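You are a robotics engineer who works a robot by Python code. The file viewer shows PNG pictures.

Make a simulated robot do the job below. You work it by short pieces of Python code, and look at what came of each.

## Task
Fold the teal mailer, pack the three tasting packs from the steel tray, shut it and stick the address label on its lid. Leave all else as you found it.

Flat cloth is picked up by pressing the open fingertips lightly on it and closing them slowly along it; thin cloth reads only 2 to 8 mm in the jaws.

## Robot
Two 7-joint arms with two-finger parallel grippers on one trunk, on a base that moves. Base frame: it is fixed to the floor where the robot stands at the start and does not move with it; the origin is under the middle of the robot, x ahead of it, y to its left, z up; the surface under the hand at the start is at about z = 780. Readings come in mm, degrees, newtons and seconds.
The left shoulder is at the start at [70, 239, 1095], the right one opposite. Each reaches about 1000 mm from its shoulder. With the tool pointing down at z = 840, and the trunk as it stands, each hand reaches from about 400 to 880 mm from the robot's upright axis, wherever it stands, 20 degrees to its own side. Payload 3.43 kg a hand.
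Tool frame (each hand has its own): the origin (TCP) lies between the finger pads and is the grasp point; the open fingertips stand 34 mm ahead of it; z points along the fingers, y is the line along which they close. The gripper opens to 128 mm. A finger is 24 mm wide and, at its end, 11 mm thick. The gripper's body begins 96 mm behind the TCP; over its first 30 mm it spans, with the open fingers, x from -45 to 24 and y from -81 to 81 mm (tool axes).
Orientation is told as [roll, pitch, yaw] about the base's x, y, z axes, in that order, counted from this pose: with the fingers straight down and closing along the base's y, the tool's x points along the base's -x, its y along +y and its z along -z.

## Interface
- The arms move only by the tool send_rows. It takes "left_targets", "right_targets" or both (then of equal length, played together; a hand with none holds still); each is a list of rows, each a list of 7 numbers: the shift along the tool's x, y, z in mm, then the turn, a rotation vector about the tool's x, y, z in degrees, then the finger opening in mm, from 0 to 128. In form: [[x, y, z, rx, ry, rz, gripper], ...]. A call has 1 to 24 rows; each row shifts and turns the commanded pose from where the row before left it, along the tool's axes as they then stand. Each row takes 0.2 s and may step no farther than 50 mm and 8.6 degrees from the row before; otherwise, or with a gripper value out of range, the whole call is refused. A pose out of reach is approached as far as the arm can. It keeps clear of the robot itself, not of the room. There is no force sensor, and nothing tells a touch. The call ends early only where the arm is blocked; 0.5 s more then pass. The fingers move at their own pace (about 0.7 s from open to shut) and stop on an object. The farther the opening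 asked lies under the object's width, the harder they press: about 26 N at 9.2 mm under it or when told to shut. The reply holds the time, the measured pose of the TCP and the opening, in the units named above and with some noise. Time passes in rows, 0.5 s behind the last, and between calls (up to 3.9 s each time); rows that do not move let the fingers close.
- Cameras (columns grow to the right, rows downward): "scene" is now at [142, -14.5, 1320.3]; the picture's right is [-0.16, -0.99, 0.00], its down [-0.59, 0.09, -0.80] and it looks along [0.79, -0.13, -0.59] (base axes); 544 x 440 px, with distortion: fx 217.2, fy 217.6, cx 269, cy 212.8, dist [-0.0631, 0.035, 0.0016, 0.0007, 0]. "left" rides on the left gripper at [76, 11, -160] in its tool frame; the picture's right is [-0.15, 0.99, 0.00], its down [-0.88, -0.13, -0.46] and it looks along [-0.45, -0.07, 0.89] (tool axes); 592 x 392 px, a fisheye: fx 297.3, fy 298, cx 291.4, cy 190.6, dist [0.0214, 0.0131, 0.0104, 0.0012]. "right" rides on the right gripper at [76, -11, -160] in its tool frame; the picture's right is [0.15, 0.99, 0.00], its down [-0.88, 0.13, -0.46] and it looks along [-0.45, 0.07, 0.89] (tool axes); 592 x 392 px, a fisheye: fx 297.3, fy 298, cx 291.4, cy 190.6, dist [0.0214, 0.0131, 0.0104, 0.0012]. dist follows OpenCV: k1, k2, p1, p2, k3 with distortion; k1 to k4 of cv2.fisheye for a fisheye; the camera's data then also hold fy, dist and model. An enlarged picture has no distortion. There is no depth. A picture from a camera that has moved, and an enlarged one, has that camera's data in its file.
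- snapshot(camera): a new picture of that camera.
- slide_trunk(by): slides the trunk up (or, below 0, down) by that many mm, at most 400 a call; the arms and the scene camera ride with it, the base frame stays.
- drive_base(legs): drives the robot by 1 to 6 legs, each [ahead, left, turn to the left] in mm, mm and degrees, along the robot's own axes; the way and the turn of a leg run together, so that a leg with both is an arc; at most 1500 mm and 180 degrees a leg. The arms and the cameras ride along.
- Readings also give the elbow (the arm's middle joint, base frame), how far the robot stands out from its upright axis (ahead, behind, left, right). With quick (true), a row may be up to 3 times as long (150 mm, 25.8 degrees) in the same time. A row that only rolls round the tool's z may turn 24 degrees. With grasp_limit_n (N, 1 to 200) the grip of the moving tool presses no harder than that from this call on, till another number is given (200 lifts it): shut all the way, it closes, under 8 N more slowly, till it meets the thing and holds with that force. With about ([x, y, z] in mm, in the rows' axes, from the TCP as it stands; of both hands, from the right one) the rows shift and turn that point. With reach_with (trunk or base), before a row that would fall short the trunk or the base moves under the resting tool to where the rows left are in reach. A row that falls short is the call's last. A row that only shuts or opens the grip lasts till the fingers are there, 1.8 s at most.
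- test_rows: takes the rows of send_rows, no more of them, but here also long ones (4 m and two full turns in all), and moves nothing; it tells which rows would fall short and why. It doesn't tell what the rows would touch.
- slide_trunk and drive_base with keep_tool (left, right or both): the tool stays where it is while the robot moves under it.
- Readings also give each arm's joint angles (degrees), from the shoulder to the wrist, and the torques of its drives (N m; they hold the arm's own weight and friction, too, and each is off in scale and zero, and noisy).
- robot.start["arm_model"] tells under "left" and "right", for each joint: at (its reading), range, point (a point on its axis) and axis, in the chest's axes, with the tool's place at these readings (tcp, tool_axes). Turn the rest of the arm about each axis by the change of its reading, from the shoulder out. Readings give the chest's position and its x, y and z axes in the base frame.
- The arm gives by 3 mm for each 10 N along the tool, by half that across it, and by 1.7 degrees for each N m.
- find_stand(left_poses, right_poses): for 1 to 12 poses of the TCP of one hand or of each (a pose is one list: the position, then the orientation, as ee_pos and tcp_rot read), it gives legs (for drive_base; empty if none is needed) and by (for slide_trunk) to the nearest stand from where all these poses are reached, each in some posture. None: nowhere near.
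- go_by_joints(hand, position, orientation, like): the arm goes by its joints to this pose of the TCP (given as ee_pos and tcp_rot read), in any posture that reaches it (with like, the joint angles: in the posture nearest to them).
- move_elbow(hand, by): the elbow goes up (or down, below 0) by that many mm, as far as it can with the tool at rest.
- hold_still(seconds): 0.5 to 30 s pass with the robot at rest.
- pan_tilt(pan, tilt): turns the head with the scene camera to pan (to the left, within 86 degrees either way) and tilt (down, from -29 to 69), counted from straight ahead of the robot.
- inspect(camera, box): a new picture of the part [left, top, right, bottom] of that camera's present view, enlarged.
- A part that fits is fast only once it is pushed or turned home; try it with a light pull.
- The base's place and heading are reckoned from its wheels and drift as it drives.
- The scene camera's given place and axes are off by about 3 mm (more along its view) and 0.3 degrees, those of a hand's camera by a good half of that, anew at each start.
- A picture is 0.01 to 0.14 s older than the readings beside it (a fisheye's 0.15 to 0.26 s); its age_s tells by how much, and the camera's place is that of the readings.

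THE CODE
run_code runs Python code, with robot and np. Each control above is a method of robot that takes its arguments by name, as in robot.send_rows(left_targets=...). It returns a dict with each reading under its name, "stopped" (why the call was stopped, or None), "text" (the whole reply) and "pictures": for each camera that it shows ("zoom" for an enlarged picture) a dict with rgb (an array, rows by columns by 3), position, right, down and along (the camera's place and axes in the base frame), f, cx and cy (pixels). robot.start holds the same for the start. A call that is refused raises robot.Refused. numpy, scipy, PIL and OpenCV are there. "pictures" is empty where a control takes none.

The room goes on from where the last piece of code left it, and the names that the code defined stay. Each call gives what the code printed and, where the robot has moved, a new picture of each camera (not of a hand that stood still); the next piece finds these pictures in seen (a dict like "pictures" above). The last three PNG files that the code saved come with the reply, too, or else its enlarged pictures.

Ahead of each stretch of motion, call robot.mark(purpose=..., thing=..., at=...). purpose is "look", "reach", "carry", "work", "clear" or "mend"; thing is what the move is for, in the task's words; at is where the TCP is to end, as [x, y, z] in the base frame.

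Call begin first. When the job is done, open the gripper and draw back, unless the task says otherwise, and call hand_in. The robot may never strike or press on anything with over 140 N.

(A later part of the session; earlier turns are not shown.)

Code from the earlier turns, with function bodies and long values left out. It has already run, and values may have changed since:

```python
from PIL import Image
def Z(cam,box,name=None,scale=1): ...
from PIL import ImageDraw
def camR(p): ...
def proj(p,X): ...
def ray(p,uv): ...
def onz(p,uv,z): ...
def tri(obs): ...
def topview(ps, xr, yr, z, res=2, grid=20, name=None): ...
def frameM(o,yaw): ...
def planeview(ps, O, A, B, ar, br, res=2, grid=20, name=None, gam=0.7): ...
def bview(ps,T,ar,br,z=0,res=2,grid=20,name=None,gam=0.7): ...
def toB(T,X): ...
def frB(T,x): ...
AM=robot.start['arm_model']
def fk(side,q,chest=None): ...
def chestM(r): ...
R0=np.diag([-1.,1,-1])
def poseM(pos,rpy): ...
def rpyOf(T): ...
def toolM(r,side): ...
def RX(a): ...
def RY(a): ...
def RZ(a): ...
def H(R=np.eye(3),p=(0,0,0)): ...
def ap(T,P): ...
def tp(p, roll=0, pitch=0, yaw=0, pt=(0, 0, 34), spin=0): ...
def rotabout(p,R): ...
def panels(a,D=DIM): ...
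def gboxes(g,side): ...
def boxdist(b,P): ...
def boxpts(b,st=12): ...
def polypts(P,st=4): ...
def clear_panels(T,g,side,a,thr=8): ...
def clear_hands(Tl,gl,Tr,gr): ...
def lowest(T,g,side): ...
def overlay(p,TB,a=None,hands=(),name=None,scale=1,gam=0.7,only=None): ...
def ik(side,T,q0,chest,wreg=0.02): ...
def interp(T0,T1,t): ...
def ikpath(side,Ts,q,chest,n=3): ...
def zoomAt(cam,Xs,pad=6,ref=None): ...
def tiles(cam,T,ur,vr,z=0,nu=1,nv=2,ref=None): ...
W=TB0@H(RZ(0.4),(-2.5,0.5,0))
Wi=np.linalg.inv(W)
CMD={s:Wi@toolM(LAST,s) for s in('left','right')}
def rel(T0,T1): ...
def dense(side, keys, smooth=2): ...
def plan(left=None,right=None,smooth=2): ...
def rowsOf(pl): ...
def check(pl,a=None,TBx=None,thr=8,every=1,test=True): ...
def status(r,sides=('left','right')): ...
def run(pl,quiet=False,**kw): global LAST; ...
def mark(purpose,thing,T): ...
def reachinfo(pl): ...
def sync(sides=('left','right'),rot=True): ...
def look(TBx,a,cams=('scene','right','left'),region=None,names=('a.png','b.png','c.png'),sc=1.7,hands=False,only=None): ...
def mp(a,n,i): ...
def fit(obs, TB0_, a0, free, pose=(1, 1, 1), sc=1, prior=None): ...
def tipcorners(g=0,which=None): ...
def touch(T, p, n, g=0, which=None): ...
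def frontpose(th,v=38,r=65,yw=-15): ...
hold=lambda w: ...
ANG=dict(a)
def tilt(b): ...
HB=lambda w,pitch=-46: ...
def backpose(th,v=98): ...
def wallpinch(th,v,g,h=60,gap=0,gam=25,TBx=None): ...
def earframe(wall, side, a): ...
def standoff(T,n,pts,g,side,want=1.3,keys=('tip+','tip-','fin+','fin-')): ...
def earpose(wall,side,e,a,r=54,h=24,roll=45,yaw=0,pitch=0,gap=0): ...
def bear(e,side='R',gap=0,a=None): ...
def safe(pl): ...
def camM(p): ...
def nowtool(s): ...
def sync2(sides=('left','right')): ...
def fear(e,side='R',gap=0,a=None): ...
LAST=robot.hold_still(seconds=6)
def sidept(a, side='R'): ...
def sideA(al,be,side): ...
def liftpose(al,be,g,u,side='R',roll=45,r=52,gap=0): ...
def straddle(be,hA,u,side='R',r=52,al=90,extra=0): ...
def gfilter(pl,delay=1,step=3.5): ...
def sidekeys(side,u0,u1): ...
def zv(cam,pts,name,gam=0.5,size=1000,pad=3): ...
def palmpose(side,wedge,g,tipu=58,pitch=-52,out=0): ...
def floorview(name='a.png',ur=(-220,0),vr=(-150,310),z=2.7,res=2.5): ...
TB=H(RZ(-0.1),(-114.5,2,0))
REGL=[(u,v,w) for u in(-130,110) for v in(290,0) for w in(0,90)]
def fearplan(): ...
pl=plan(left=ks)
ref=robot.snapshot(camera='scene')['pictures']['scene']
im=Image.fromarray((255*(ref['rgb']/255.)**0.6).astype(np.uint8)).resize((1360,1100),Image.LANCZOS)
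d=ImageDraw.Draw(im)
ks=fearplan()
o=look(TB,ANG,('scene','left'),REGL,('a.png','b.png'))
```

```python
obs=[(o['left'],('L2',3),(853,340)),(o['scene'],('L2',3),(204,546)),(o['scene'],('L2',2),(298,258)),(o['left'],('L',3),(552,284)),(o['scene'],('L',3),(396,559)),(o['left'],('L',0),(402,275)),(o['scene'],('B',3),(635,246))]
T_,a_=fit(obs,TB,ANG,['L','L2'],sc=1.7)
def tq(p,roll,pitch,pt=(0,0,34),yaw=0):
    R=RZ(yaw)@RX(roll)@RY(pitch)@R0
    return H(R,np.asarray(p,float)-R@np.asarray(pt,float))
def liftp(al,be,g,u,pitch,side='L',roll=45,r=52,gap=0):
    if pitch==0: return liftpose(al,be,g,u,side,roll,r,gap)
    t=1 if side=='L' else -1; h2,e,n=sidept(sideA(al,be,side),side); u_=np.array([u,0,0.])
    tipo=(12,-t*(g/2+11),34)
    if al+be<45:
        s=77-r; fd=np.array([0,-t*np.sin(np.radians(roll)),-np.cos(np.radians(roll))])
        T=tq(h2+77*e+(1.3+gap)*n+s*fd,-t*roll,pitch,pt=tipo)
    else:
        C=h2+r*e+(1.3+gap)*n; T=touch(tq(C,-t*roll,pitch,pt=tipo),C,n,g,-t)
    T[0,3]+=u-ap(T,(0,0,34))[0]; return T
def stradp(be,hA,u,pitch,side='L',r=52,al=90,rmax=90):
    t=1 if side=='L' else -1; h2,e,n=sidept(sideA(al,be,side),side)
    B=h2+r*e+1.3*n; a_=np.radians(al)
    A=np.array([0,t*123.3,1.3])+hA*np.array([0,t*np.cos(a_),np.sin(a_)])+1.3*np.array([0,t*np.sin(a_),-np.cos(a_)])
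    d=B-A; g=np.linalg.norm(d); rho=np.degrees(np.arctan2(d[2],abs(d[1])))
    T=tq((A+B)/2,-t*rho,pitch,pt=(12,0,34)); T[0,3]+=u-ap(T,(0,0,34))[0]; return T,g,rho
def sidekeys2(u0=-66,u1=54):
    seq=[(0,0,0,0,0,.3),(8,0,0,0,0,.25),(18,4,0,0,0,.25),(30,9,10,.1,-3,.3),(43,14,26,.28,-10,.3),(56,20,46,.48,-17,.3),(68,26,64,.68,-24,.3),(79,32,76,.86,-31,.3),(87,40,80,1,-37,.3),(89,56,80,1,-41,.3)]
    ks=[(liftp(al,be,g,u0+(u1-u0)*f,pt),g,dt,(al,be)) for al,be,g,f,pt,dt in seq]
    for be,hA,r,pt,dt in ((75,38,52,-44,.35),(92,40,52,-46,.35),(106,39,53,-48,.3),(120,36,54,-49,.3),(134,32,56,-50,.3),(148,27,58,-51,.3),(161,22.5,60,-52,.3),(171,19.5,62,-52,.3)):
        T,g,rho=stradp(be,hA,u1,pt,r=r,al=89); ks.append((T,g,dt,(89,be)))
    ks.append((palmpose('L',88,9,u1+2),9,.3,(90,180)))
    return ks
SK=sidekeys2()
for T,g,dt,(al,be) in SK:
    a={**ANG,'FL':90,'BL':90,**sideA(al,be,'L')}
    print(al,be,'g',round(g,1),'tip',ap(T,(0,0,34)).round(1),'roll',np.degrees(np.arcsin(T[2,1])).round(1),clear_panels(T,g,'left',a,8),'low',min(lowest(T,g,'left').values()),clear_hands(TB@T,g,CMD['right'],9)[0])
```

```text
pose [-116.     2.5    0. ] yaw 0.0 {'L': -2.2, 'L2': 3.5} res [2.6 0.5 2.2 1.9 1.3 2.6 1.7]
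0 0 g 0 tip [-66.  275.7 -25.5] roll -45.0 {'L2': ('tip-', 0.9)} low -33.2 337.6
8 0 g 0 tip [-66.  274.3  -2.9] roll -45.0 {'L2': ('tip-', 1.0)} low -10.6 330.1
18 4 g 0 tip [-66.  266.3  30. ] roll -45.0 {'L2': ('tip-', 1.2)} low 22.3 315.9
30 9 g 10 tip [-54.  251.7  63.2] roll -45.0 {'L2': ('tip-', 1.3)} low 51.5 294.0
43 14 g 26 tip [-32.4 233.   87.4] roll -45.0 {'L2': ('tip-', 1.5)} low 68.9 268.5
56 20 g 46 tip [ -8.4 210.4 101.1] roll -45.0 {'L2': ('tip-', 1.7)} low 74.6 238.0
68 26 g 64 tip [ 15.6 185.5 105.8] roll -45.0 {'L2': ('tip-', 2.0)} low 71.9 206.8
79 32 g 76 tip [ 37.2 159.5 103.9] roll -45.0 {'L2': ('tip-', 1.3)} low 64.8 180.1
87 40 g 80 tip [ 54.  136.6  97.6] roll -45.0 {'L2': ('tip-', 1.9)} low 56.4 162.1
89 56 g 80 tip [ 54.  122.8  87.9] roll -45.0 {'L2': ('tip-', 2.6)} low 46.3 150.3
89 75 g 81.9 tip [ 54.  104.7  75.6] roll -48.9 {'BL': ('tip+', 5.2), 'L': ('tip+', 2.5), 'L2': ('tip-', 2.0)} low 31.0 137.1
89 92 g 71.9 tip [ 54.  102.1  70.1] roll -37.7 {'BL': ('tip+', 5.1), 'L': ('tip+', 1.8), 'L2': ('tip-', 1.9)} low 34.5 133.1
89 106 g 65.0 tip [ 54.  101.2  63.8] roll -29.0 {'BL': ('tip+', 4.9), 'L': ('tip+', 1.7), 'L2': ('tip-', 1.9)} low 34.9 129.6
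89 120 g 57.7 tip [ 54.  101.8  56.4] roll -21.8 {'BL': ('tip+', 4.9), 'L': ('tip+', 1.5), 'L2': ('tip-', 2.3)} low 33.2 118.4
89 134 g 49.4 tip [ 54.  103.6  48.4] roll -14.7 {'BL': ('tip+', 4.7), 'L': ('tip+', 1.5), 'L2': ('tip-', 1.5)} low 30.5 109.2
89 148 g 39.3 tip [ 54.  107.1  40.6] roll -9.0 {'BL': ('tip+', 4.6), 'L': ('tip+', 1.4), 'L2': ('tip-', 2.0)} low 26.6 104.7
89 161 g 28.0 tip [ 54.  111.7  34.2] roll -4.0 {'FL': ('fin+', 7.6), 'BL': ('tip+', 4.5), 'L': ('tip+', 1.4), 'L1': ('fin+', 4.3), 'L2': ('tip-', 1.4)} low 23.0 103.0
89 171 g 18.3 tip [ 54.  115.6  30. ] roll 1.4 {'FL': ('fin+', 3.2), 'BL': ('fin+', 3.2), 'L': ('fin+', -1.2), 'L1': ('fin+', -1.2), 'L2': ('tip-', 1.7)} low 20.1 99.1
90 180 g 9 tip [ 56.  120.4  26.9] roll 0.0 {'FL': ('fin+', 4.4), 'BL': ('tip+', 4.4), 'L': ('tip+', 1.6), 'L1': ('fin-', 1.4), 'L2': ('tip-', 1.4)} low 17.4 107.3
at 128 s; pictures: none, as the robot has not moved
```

```python
TB=H(RZ(0),(-115.5,2.3,0)); ANG.update(FL=90)
sync2(('left',))
SK=[k for k in sidekeys2() if k[3][1]!=171]; SK[-1]=(SK[-1][0],9,0.6,SK[-1][3])
app=[(TB@tp((-108,208,24),-46),0,0.6),(TB@tp((-106,262,-14),-45),0,0.4),(TB@tp((-98,279,-30),-45),0,0.25),(TB@liftpose(0,0,0,-66,'L',gap=5),0,0.45)]
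pl=plan(left=app); check(pl,ANG,TB,thr=10)
q=ikpath('left',[(i,k[0]) for i,k in enumerate(app)]+[(k[3],TB@k[0]) for k in SK],np.array(LAST['left_joint angles']),Wi@chestM(LAST))
pl2=plan(left=app+[(TB@T,g,dt) for T,g,dt,_ in SK]); print(safe(pl2)); reachinfo(pl2); print(AM['left']['range'])
```

```text
left rows 9 max step 30.0 max turn 0.9
hands (230.3, 'tip-', 'body', 0)
  left 6 {'L2': ('tip-', 8.5)}
  left 7 {'L2': ('tip-', 5.3)}
  left 8 {'L2': ('tip-', 4.5)}
every row is in reach
left 0 [ 51.  80. -83. 124. 112. -40.  20.] err 0.0 elbow [-448.  617.  349.]
left 1 [ 47.  82. -84. 116. 120. -42.   5.] err 0.0 elbow [-461.  619.  351.]
left 2 [ 46.  81. -84. 111. 123. -43.   0.] err 0.0 elbow [-457.  618.  345.]
left 3 [ 48.  77. -83. 107. 123. -46.   1.] err 0.0 elbow [-436.  611.  332.]
left (0, 0) [ 49.  78. -83. 108. 123. -46.   2.] err 0.0 elbow [-438.  612.  334.]
left (8, 0) [ 50.  79. -82. 110. 123. -48.   5.] err 0.0 elbow [-443.  615.  344.]
left (18, 4) [ 53.  81. -81. 114. 122. -49.  10.] err 0.0 elbow [-449.  618.  356.]
left (30, 9) [ 56.  82. -79. 118. 119. -48.  16.] err 0.0 elbow [-451.  619.  364.]
left (43, 14) [ 57.  82. -78. 123. 112. -41.  26.] err 0.0 elbow [-453.  620.  369.]
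left (56, 20) [ 59.  81. -79. 127.  98. -34.  40.] err 0.0 elbow [-444.  618.  365.]
left (68, 26) [ 57.  78. -78. 131.  77. -30.  61.] err 0.0 elbow [-426.  612.  352.]
left (79, 32) [ 51.  73. -73. 133.  51. -32.  84.] err 0.0 elbow [-407.  600.  322.]
left (87, 40) [ 44.  67. -68. 135.  33. -37.  97.] err 0.0 elbow [-391.  584.  283.]
left (89, 56) [ 38.  64. -65. 136.  21. -42. 103.] err 0.0 elbow [-390.  571.  252.]
left (89, 75) [ 31.  60. -62. 136.  11. -41. 109.] err 0.0 elbow [-398.  557.  217.]
left (89, 92) [ 35.  56. -65. 139.  10. -57. 103.] err 0.0 elbow [-370.  537.  204.]
left (89, 106) [ 37.  52. -68. 140.   7. -69.  98.] err 0.0 elbow [-349.  517.  190.]
left (89, 120) [ 39.  48. -71. 140.   5. -77.  94.] err 0.0 elbow [-332.  499.  180.]
left (89, 134) [ 40.  45. -73. 140.   3. -85.  90.] err 0.0 elbow [-319.  481.  171.]
left (89, 148) [ 41.  43. -76. 139.   0. -89.  87.] err 0.0 elbow [-311.  469.  165.]
left (89, 161) [ 41.  42. -78. 138.  -3. -93.  84.] err 0.0 elbow [-306.  460.  160.]
left (90, 180) [ 41.  41. -79. 137.  -4. -95.  82.] err 0.0 elbow [-303.  458.  160.]
every row is in reach
True
left shoulder-wrist 334.0 511.0
[[-66.0, 170.0], [-23.0, 147.0], [-147.0, 147.0], [2.0, 144.0], [-164.0, 164.0], [-115.0, 115.0], [-172.0, 172.0]]
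at 128 s; pictures: scene
```

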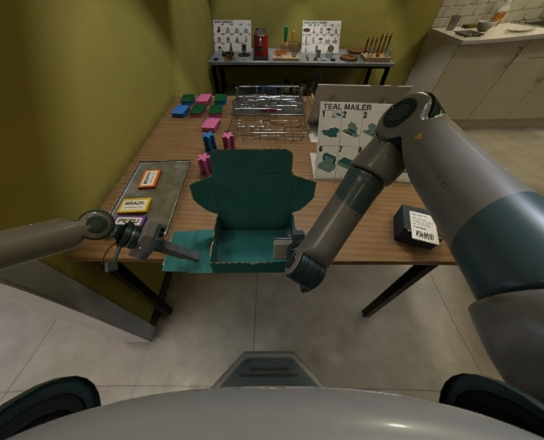

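```python
mark('reach','left side wall of the mailer',app[-1][0])
r=run(plan(left=app))
o=look(TB,ANG,('scene','left'),REGL,('a.png','b.png'),hands=True)
```

```text
left tip [-185.4  280.3  -31.1] err [-4.   2.4 -0.8] [-0.3 -0.4 -0. ] g 0.0 q [ 48.  78. -83. 108. 124. -45.   0.] tq [13.01, 13.69, 9.65, 1.23, 0.38, 0.2, -0.12] elb [-440.  609.  335.]
right tip [ -55.4 -120.3   21.1] err [ 2.3 -1.3 -1.8] [-0.1  0.   0. ] g 9.2 q [  94.    6. -142.  131. -160.   93.  -32.] tq [27.93, -2.88, 6.51, 0.92, 0.19, -0.14, 0.1] elb [-111. -309.  414.]
t 130.5 stopped None chest z 1193.7
at 130 s; pictures: scene, left, a.png, b.png
```

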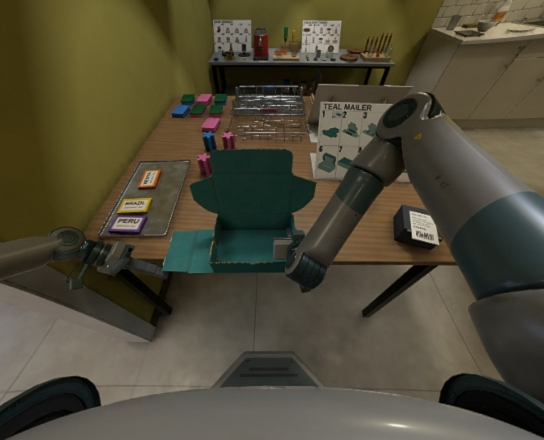

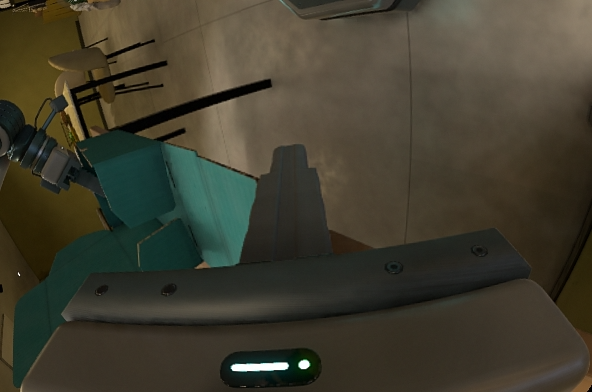

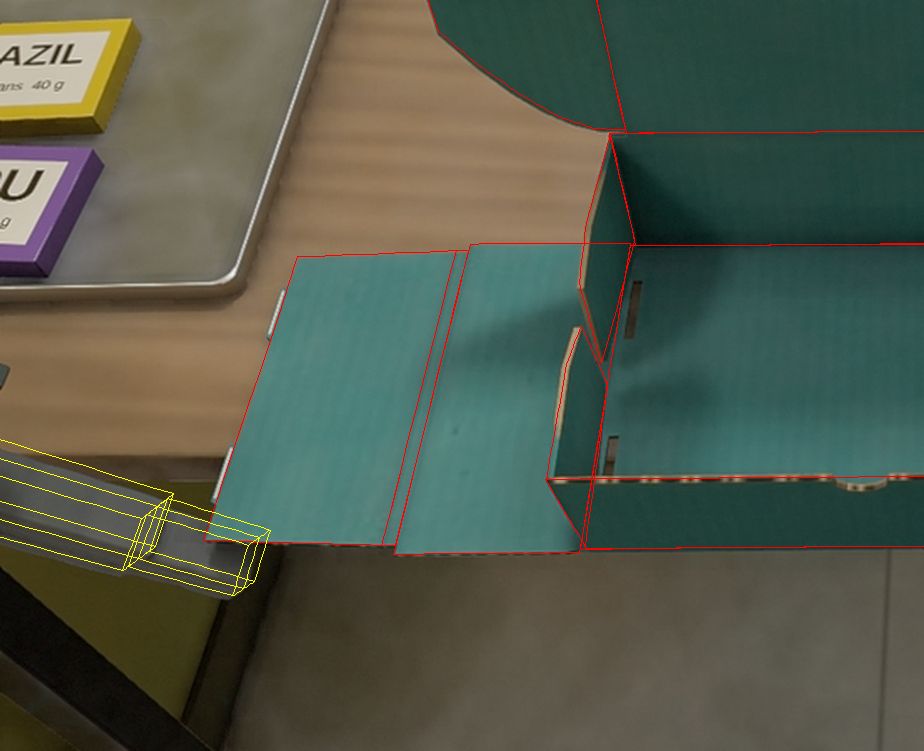

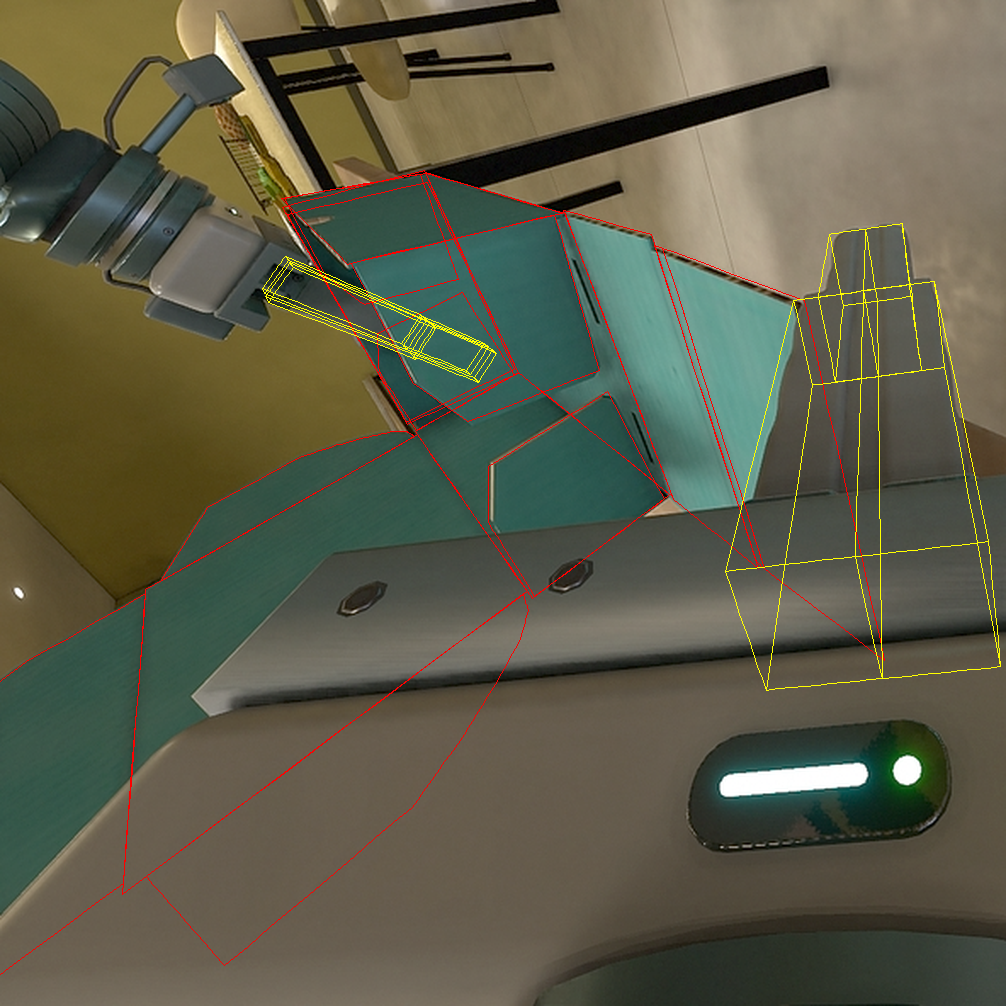

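```python
print((nowtool('left')[:3,3]-CMD['left'][:3,3]).round(1))
sync2(('left',))
ks=[(TB@T,g,dt) for T,g,dt,_ in SK]
pl=gfilter(plan(left=ks[:12]))
check(pl,test=True)
print([round(g) for T,g in pl['left']])
mark('work','left side wall of the mailer',ks[-1][0])
r=run(pl)
ANG.update(sideA(89,92,'L'))
o=look(TB,ANG,('scene','left'),REGL,('a.png','b.png'),hands=False)
```

```text
[-3.1  1.4 -1.4]
left rows 19 max step 25.8 max turn 6.5
hands (133.2, 'fin-', 'body', 18)
every row is in reach
[0, 0, 0, 0, 0, 7, 15, 26, 39, 52, 64, 72, 77, 77, 77, 77, 82, 78, 72]
left tip [-62.2 106.3  72.8] err [-0.7  2.1  2.4] [-0.5 -0.4 -0.2] g 71.6 q [ 37.  57. -68. 140.   9. -56. 105.] tq [14.15, 8.56, 8.54, 3.19, -0.53, 0.13, -0.07] elb [-371.  538.  216.]
right tip [ -56.  -120.1   21.3] err [ 1.6 -1.  -1.7] [-0.2 -0.2 -0.1] g 9.2 q [  94.    6. -142.  131. -160.   93.  -32.] tq [24.22, -4.18, 6.41, 2.88, -0.82, -0.06, 0.13] elb [-111. -309.  414.]
t 134.8 stopped None chest z 1193.5
at 135 s; pictures: scene, left, a.png, b.png
```

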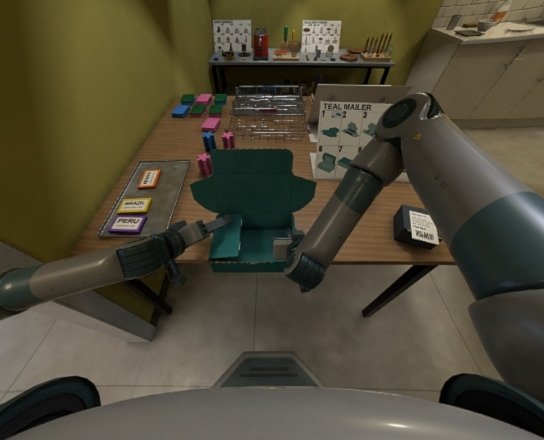

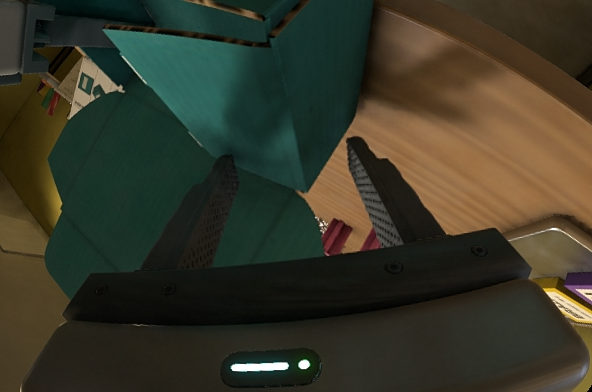

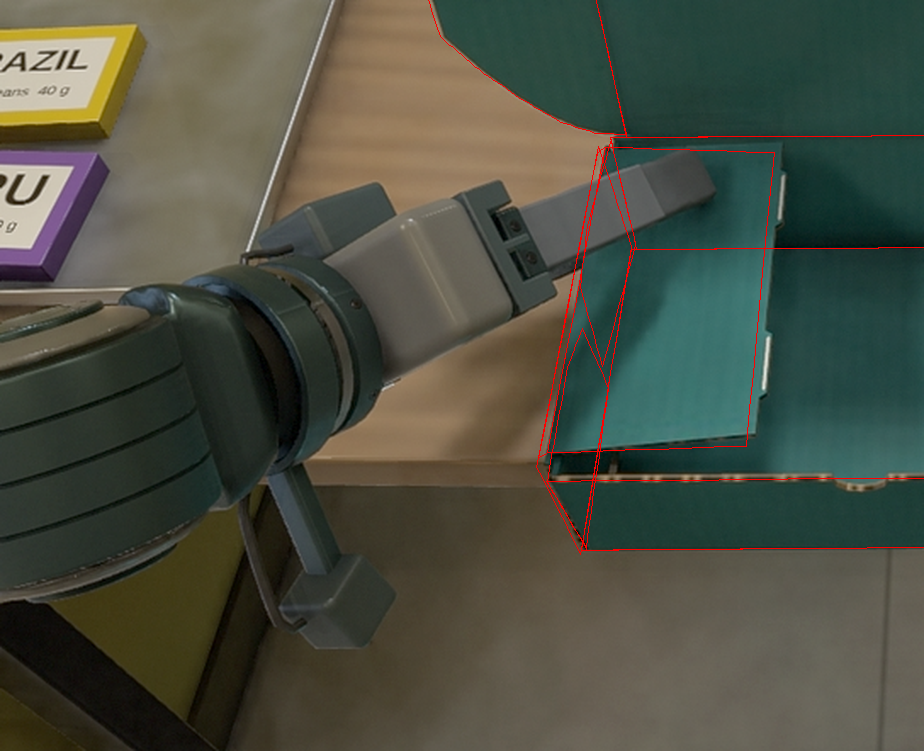

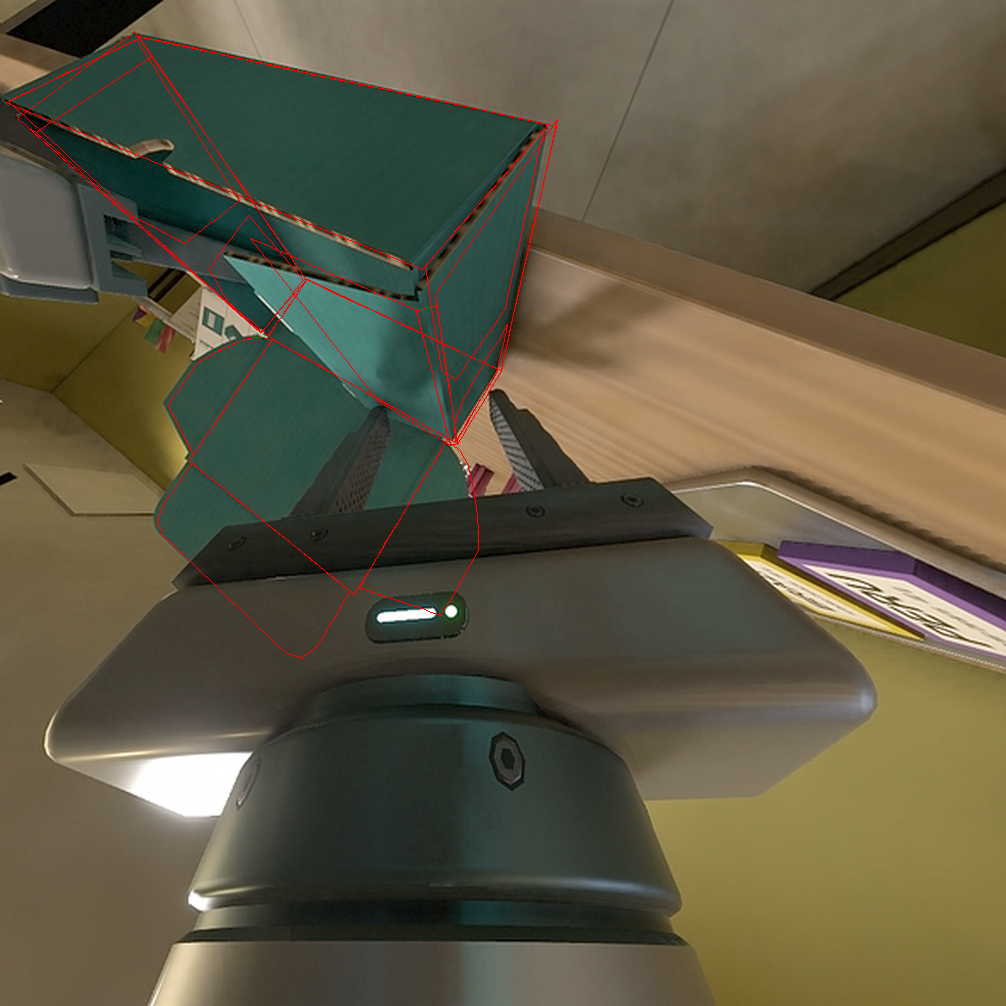

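```python
e=(nowtool('left')[:3,3]-CMD['left'][:3,3]); print(e.round(1))
sync2(('left',))
pl=gfilter(plan(left=ks[12:]))
pl['left']+=[(pl['left'][-1][0],0)]
print([round(g) for T,g in pl['left']])
check(pl,test=True)
r=run(pl)
ANG.update(sideA(90,180,'L'))
o=look(TB,ANG,('scene','left'),REGL,('a.png','b.png'),hands=False)
p=zv('right',[(-79,115,0),(79,115,0),(-79,115,60),(79,115,60)],'c.png')
```

```text
[-0.6  0.5  2.6]
[72, 68, 63, 58, 53, 48, 41, 34, 27, 21, 15, 9, 0]
left rows 13 max step 5.7 max turn 5.7
hands (104.1, 'body', 'body', 6)
every row is in reach
left tip [-59.7 115.1  33.7] err [-0.6 -6.5  6.2] [-2.  -1.2 -0.8] g 21.9 q [ 42.  42. -81. 138.  -5. -94.  84.] tq [10.55, 13.84, 4.24, -4.38, 1.23, -3.83, -0.73] elb [-298.  459.  168.]
right tip [ -56.8 -119.4   21.4] err [ 0.8 -0.3 -1.6] [-0.  -0.3 -0.1] g 9.3 q [  94.    6. -142.  131. -160.   94.  -32.] tq [27.51, -1.22, 3.08, 1.88, 1.75, 0.63, 0.02] elb [-111. -310.  416.]
t 137.5 stopped None chest z 1193.4
at 138 s; pictures: scene, left, a.png, b.png, c.png
```

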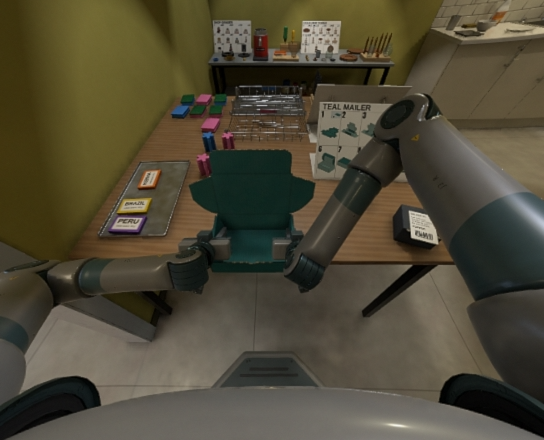

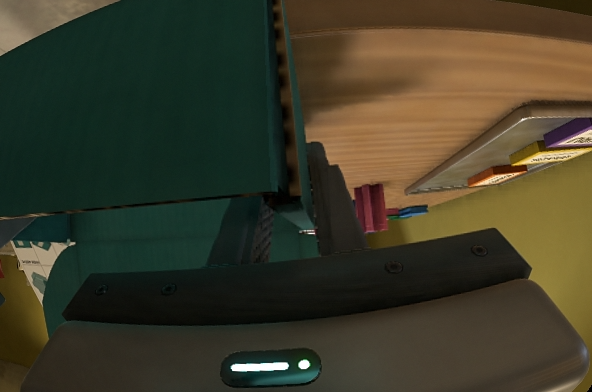

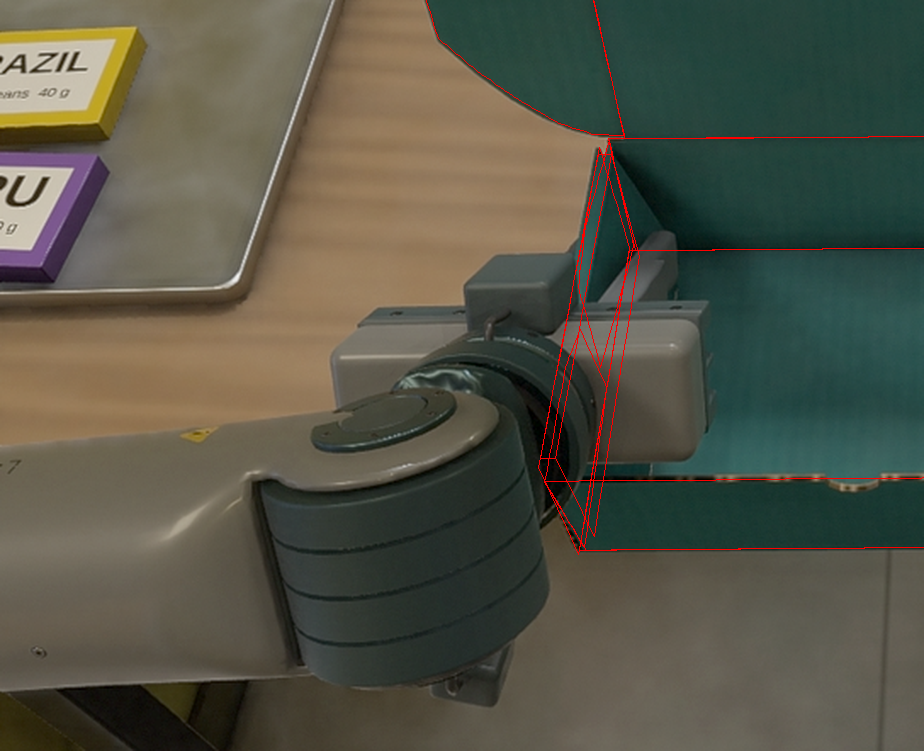

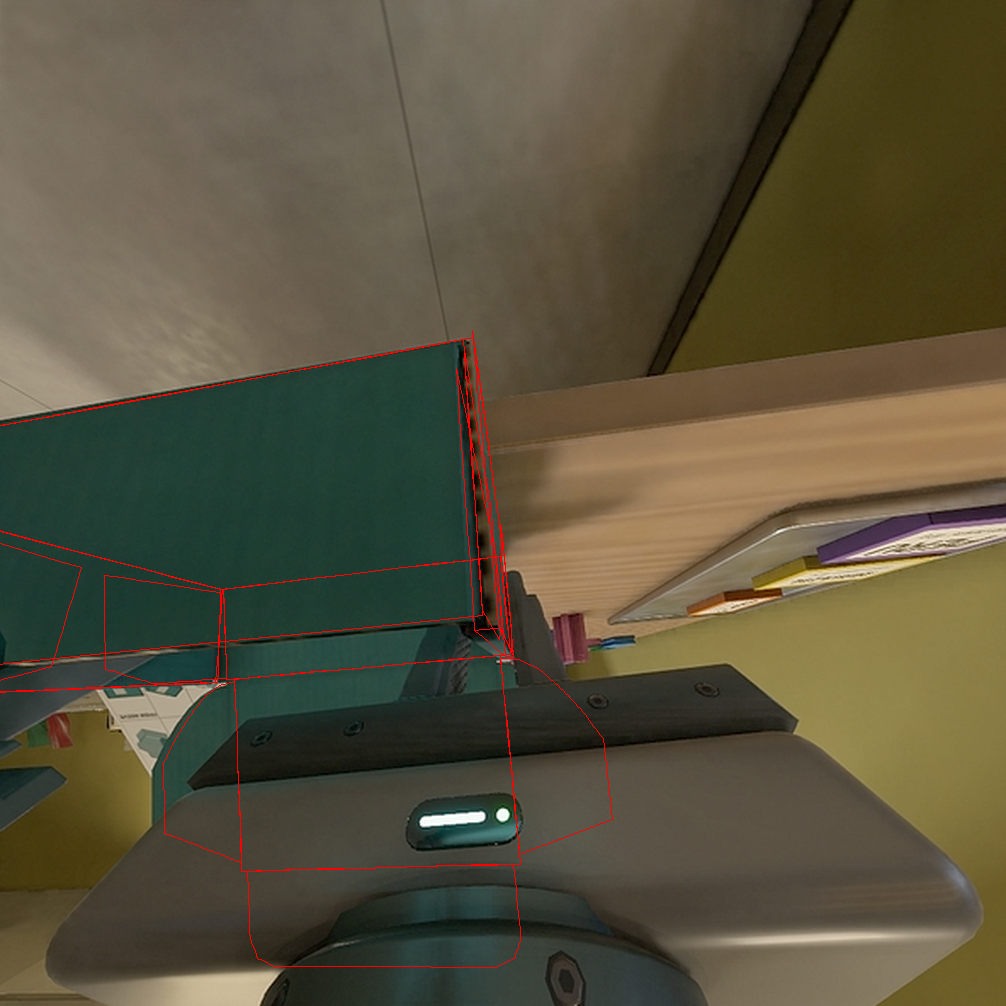

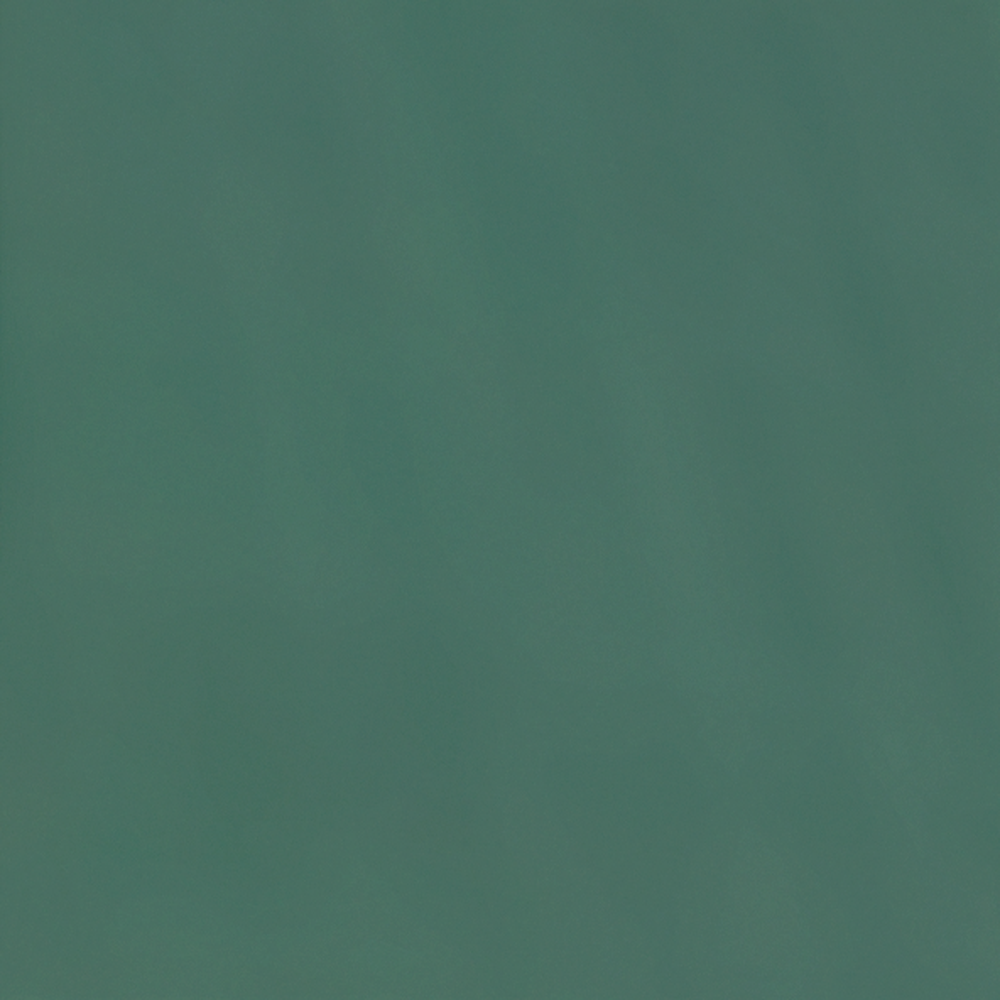

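```python
print((nowtool('left')[:3,3]-CMD['left'][:3,3]).round(1))
p=zv('scene',[(-79,135,0),(79,135,0),(-79,80,0),(79,80,0),(-79,125,85),(79,125,85)],'a.png')
p=zv('left',[(-85,135,60),(-85,95,60),(-85,135,100),(-85,95,100)],'b.png')
Image.fromarray((255*(robot.snapshot(camera='right')['pictures']['right']['rgb']/255.)**.5).astype(np.uint8)).resize((1184,784)).save('c.png')
```

```text
[-1.  -9.9  8.5]
at 138 s; pictures: a.png, b.png, c.png
```

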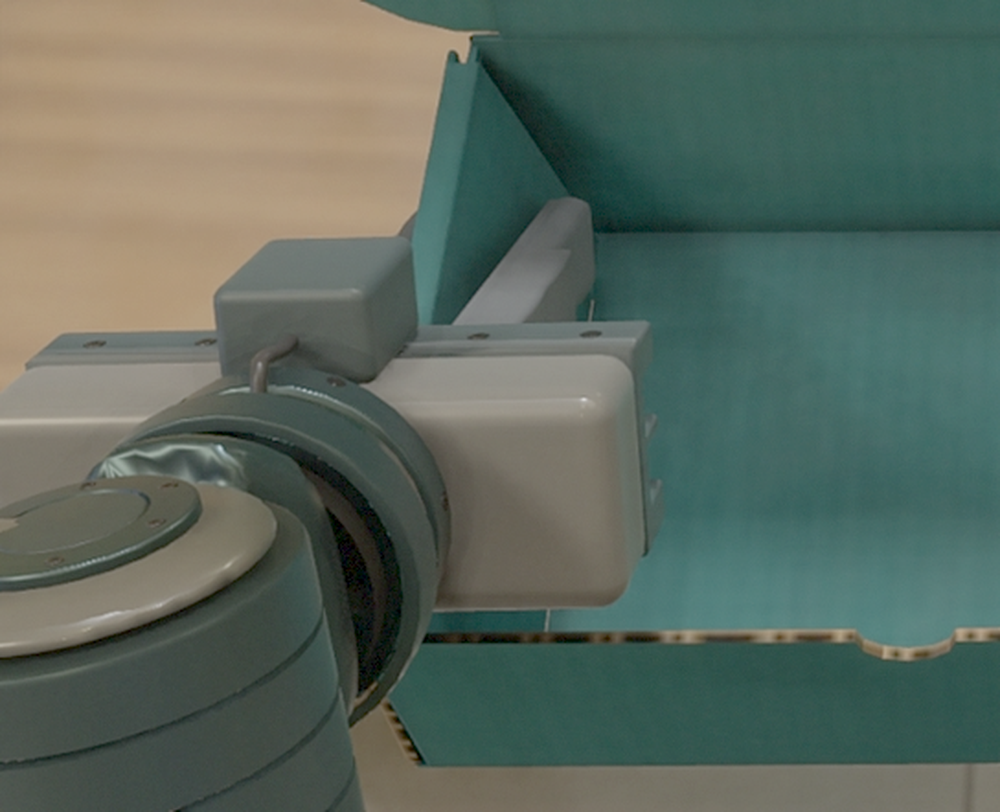

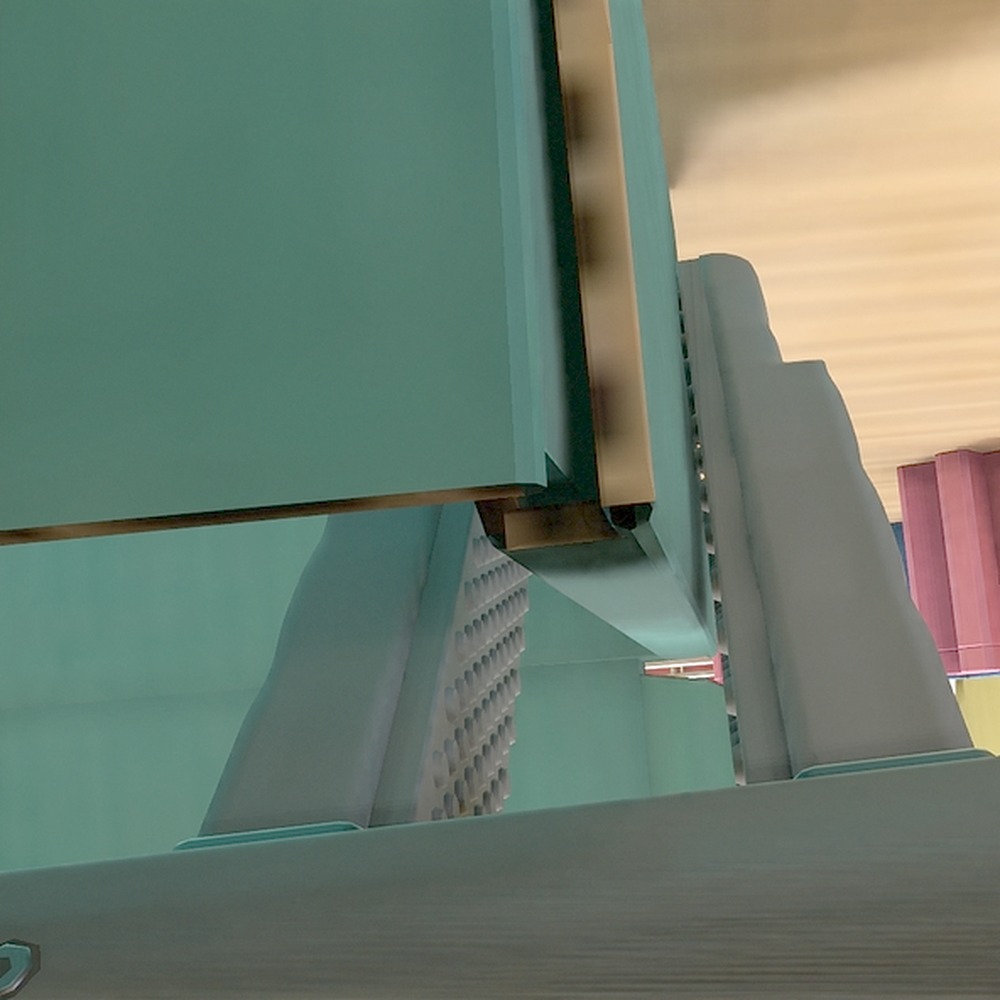

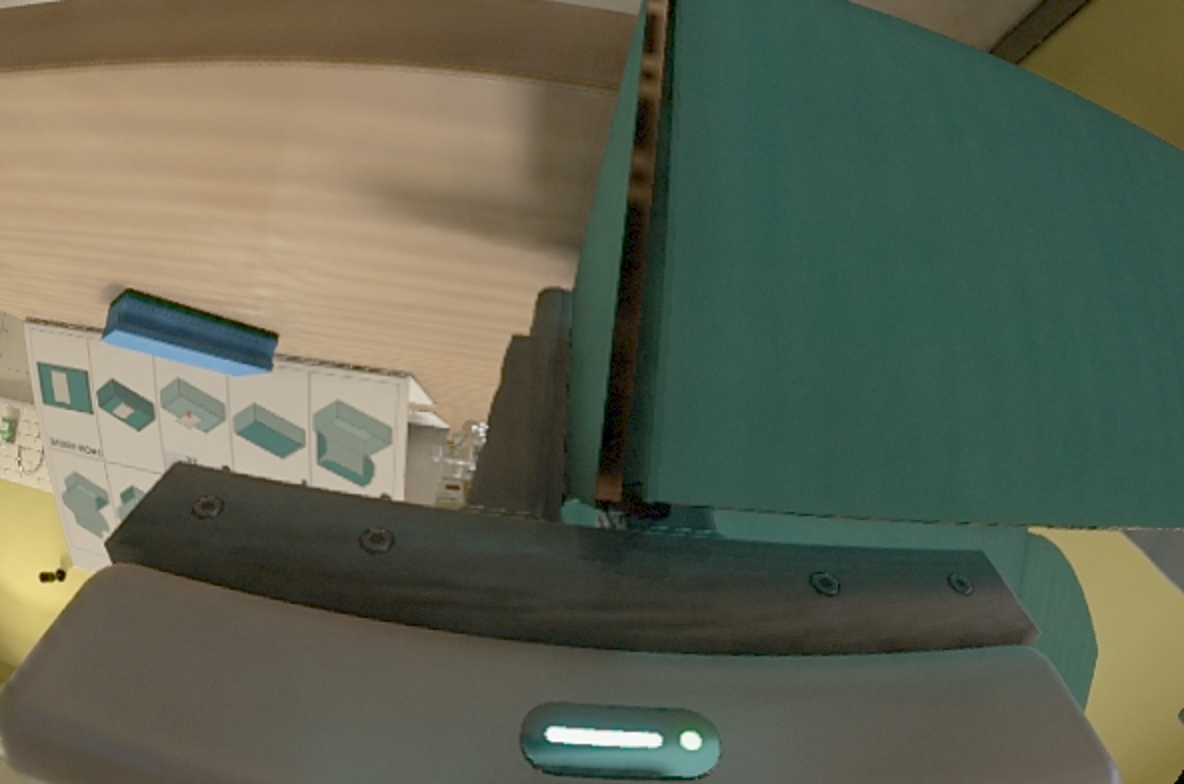

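```python
s=robot.snapshot(camera='scene'); print(s['text'][:600]); print(s.keys())
p=zv('scene',[(-79,135,0),(79,135,0),(-79,80,0),(79,80,0),(-79,125,85),(79,125,85)],'a.png')
k=p['rgb'].shape[1]/1000
Bi=np.linalg.inv(W@TB)
def onB(p,uv,w):
    o_=ap(Bi,p['position']); d=Bi[:3,:3]@ray(p,uv); return o_+d*(w-o_[2])/d[2]
for uv in ((592,310),(548,620),(598,235),(700,233)):
    print(uv,onB(p,np.array(uv)*k,4).round(1))
for uv in ((458,55),(448,55),(472,60)): print(uv,onB(p,np.array(uv)*k,82).round(1))
T=np.linalg.inv(TB)@nowtool('left'); print(ap(T,(0,0,34)).round(1),ap(T,(12,0,34)).round(1),T[:3,:3].round(3))
```

```text
taken
dict_keys(['stopped', 'text', 'taken', 'pictures'])
(592, 310) [51.1 95.7  4. ]
(548, 620) [-42.2  96.    4. ]
(598, 235) [76.3 97.   4. ]
(700, 233) [76.7 68.5  4. ]
(458, 55) [ 77.9 121.6  82. ]
(448, 55) [ 78.  124.2  82. ]
(472, 60) [ 76.2 117.8  82. ]
[ 55.3 109.3  35.9] [ 48.1 109.1  26.3] [[-0.602  0.015  0.798]
 [-0.021  0.999 -0.034]
 [-0.798 -0.037 -0.602]]
at 138 s; pictures: a.png
```

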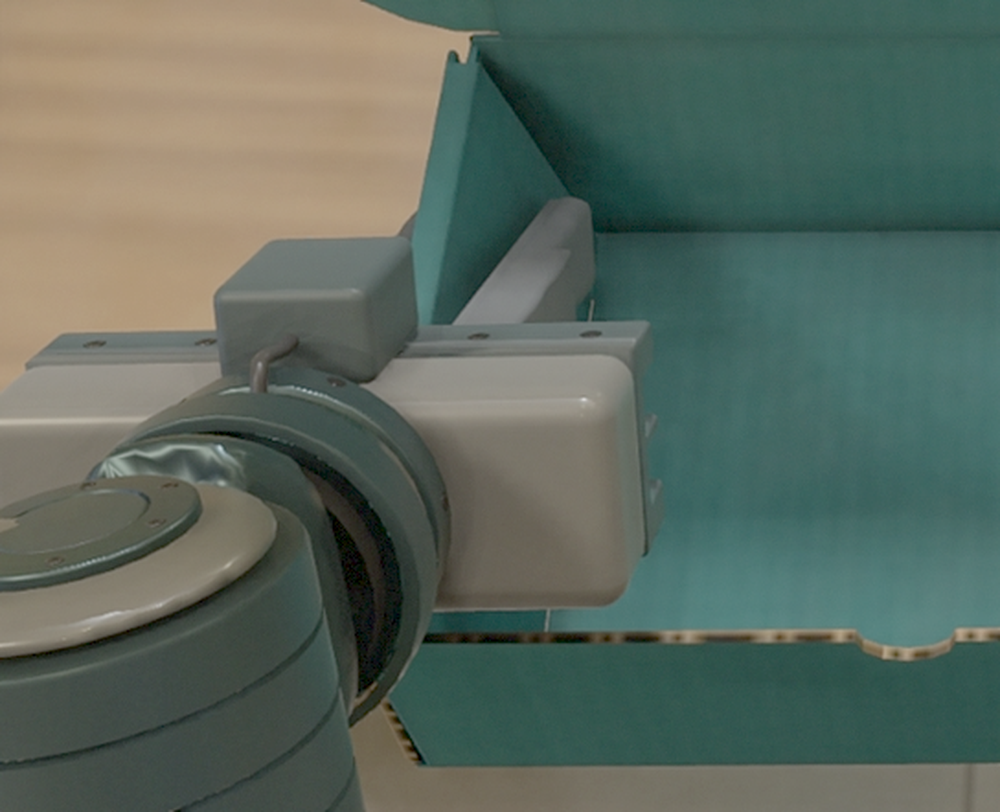

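```python
P0=palmpose('L',88,9,56)
T1=rotabout((0,123.3,1.3),RX(-4))@H(p=(0,-1.5,9))@P0
print(ap(T1,(0,0,34)))
mark('work','left side wall of the mailer',TB@T1)
r=run(plan(left=[(TB@T1,0,0.6),(None,0,0.6)]))
p=zv('scene',[(-79,135,0),(79,135,0),(-79,80,0),(79,80,0),(-79,125,85),(79,125,85)],'a.png')
p=zv('left',[(-85,135,60),(-85,95,60),(-85,135,100),(-85,95,100)],'b.png')
T=np.linalg.inv(TB)@nowtool('left'); print(ap(T,(0,0,34)).round(1),T[:3,:3].round(3))
```

```text
[ 56.         121.32263659  36.09896873]
left tip [-58.8 121.3  35.4] err [ 0.5 -2.3 -0.9] [ 0.2 -0.5 -0.3] g 11.9 q [ 43.  44. -81. 138.  -3. -92.  86.] tq [16.51, 10.08, 9.7, 0.53, -1.49, -1.9, -0.16] elb [-304.  470.  174.]
right tip [ -56.3 -118.    22.9] err [ 1.3  1.2 -0.1] [-0.1 -0.2 -0.3] g 9.2 q [  93.    6. -142.  131. -160.   94.  -32.] tq [27.92, -0.49, 2.33, 1.68, 2.28, 0.29, -0.15] elb [-111. -309.  413.]
t 139.0 stopped None chest z 1194.1
[ 56.8 117.5  35.3] [[-0.611  0.005  0.792]
 [-0.053  0.998 -0.047]
 [-0.79  -0.07  -0.609]]
at 139 s; pictures: scene, left, a.png, b.png
```

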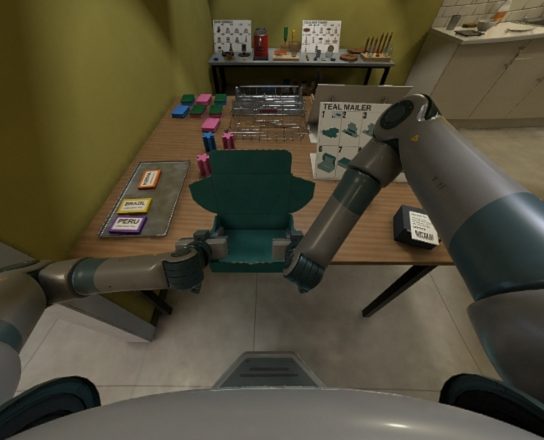

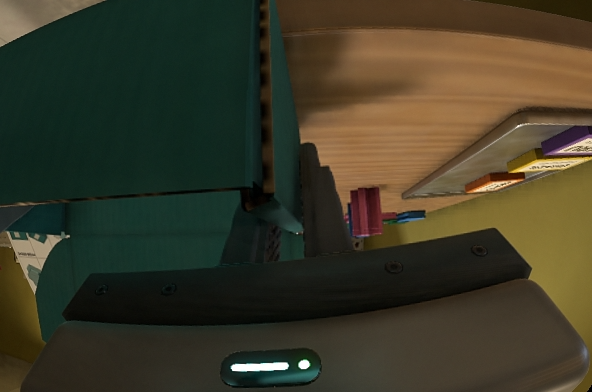

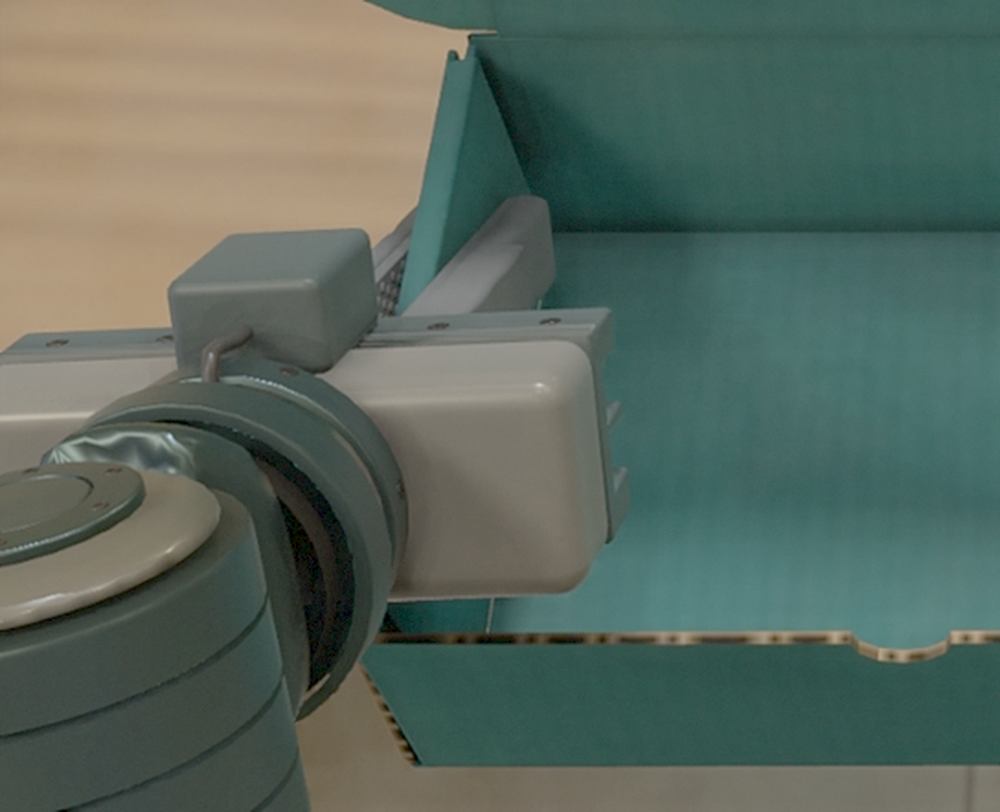

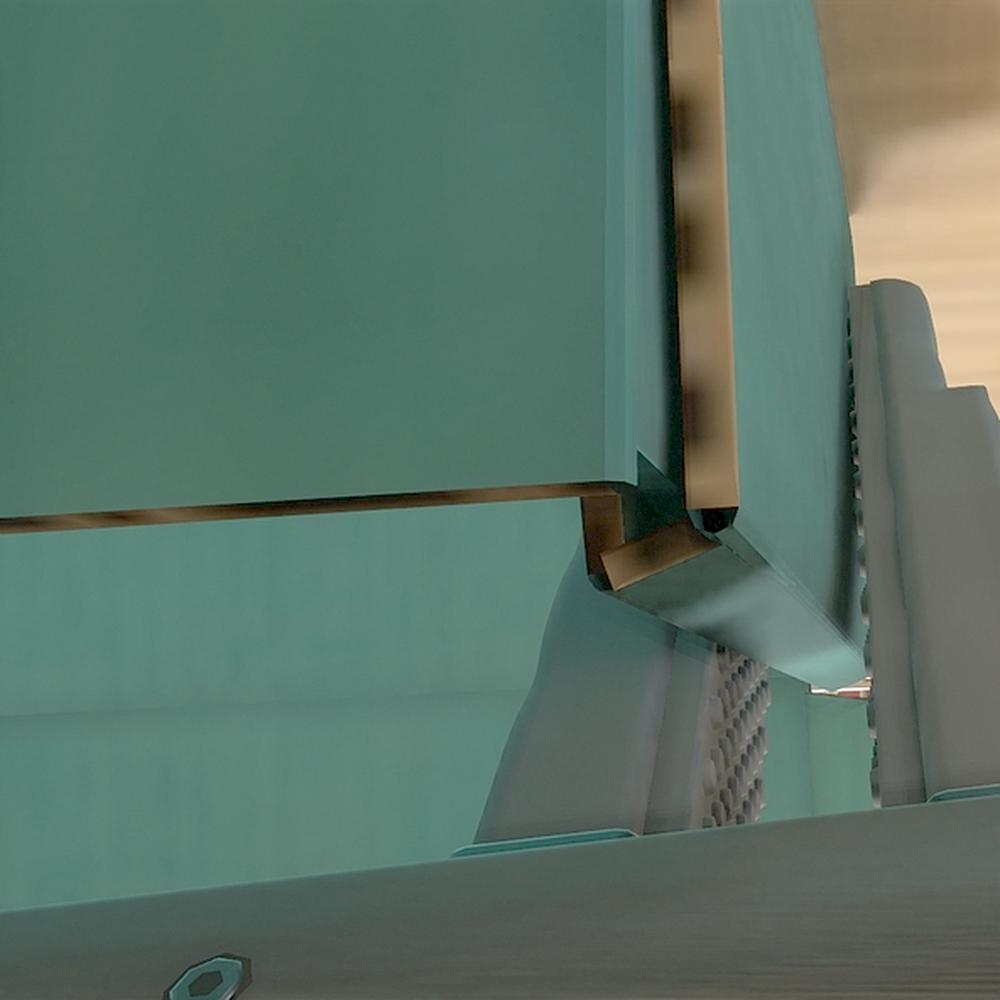

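```python
T2=H(p=(0,0,8))@P0
r=run(plan(left=[(TB@T2,0,0.6),(None,0,0.4)]))
p=zv('scene',[(-79,135,0),(79,135,0),(-79,80,0),(79,80,0),(-79,125,85),(79,125,85)],'a.png')
k=p['rgb'].shape[1]/1000
p2=zv('left',[(-85,135,60),(-85,95,60),(-85,135,100),(-85,95,100)],'b.png')
T=np.linalg.inv(TB)@nowtool('left'); print(ap(T,(0,0,34)).round(1),T[:3,:3].round(3))
```

```text
left tip [-58.8 120.9  34.8] err [ 0.5 -1.6 -0.3] [-0.  -0.5 -0.3] g 8.7 q [ 44.  42. -82. 138.  -4. -96.  84.] tq [16.64, 6.65, 7.02, 3.0, -0.16, -1.04, 0.0] elb [-295.  457.  171.]
right tip [ -57.4 -118.8   20.7] err [ 0.3  0.4 -2.2] [-0.1 -0.1 -0.2] g 9.2 q [  93.    6. -142.  131. -160.   94.  -32.] tq [26.27, -1.05, 3.92, 2.92, 1.01, 0.05, 0.09] elb [-111. -312.  415.]
t 140.3 stopped None chest z 1194.2
[ 57.3 117.6  34.1] [[-0.613  0.006  0.79 ]
 [-0.     1.    -0.008]
 [-0.79  -0.005 -0.613]]
at 140 s; pictures: scene, left, a.png, b.png
```

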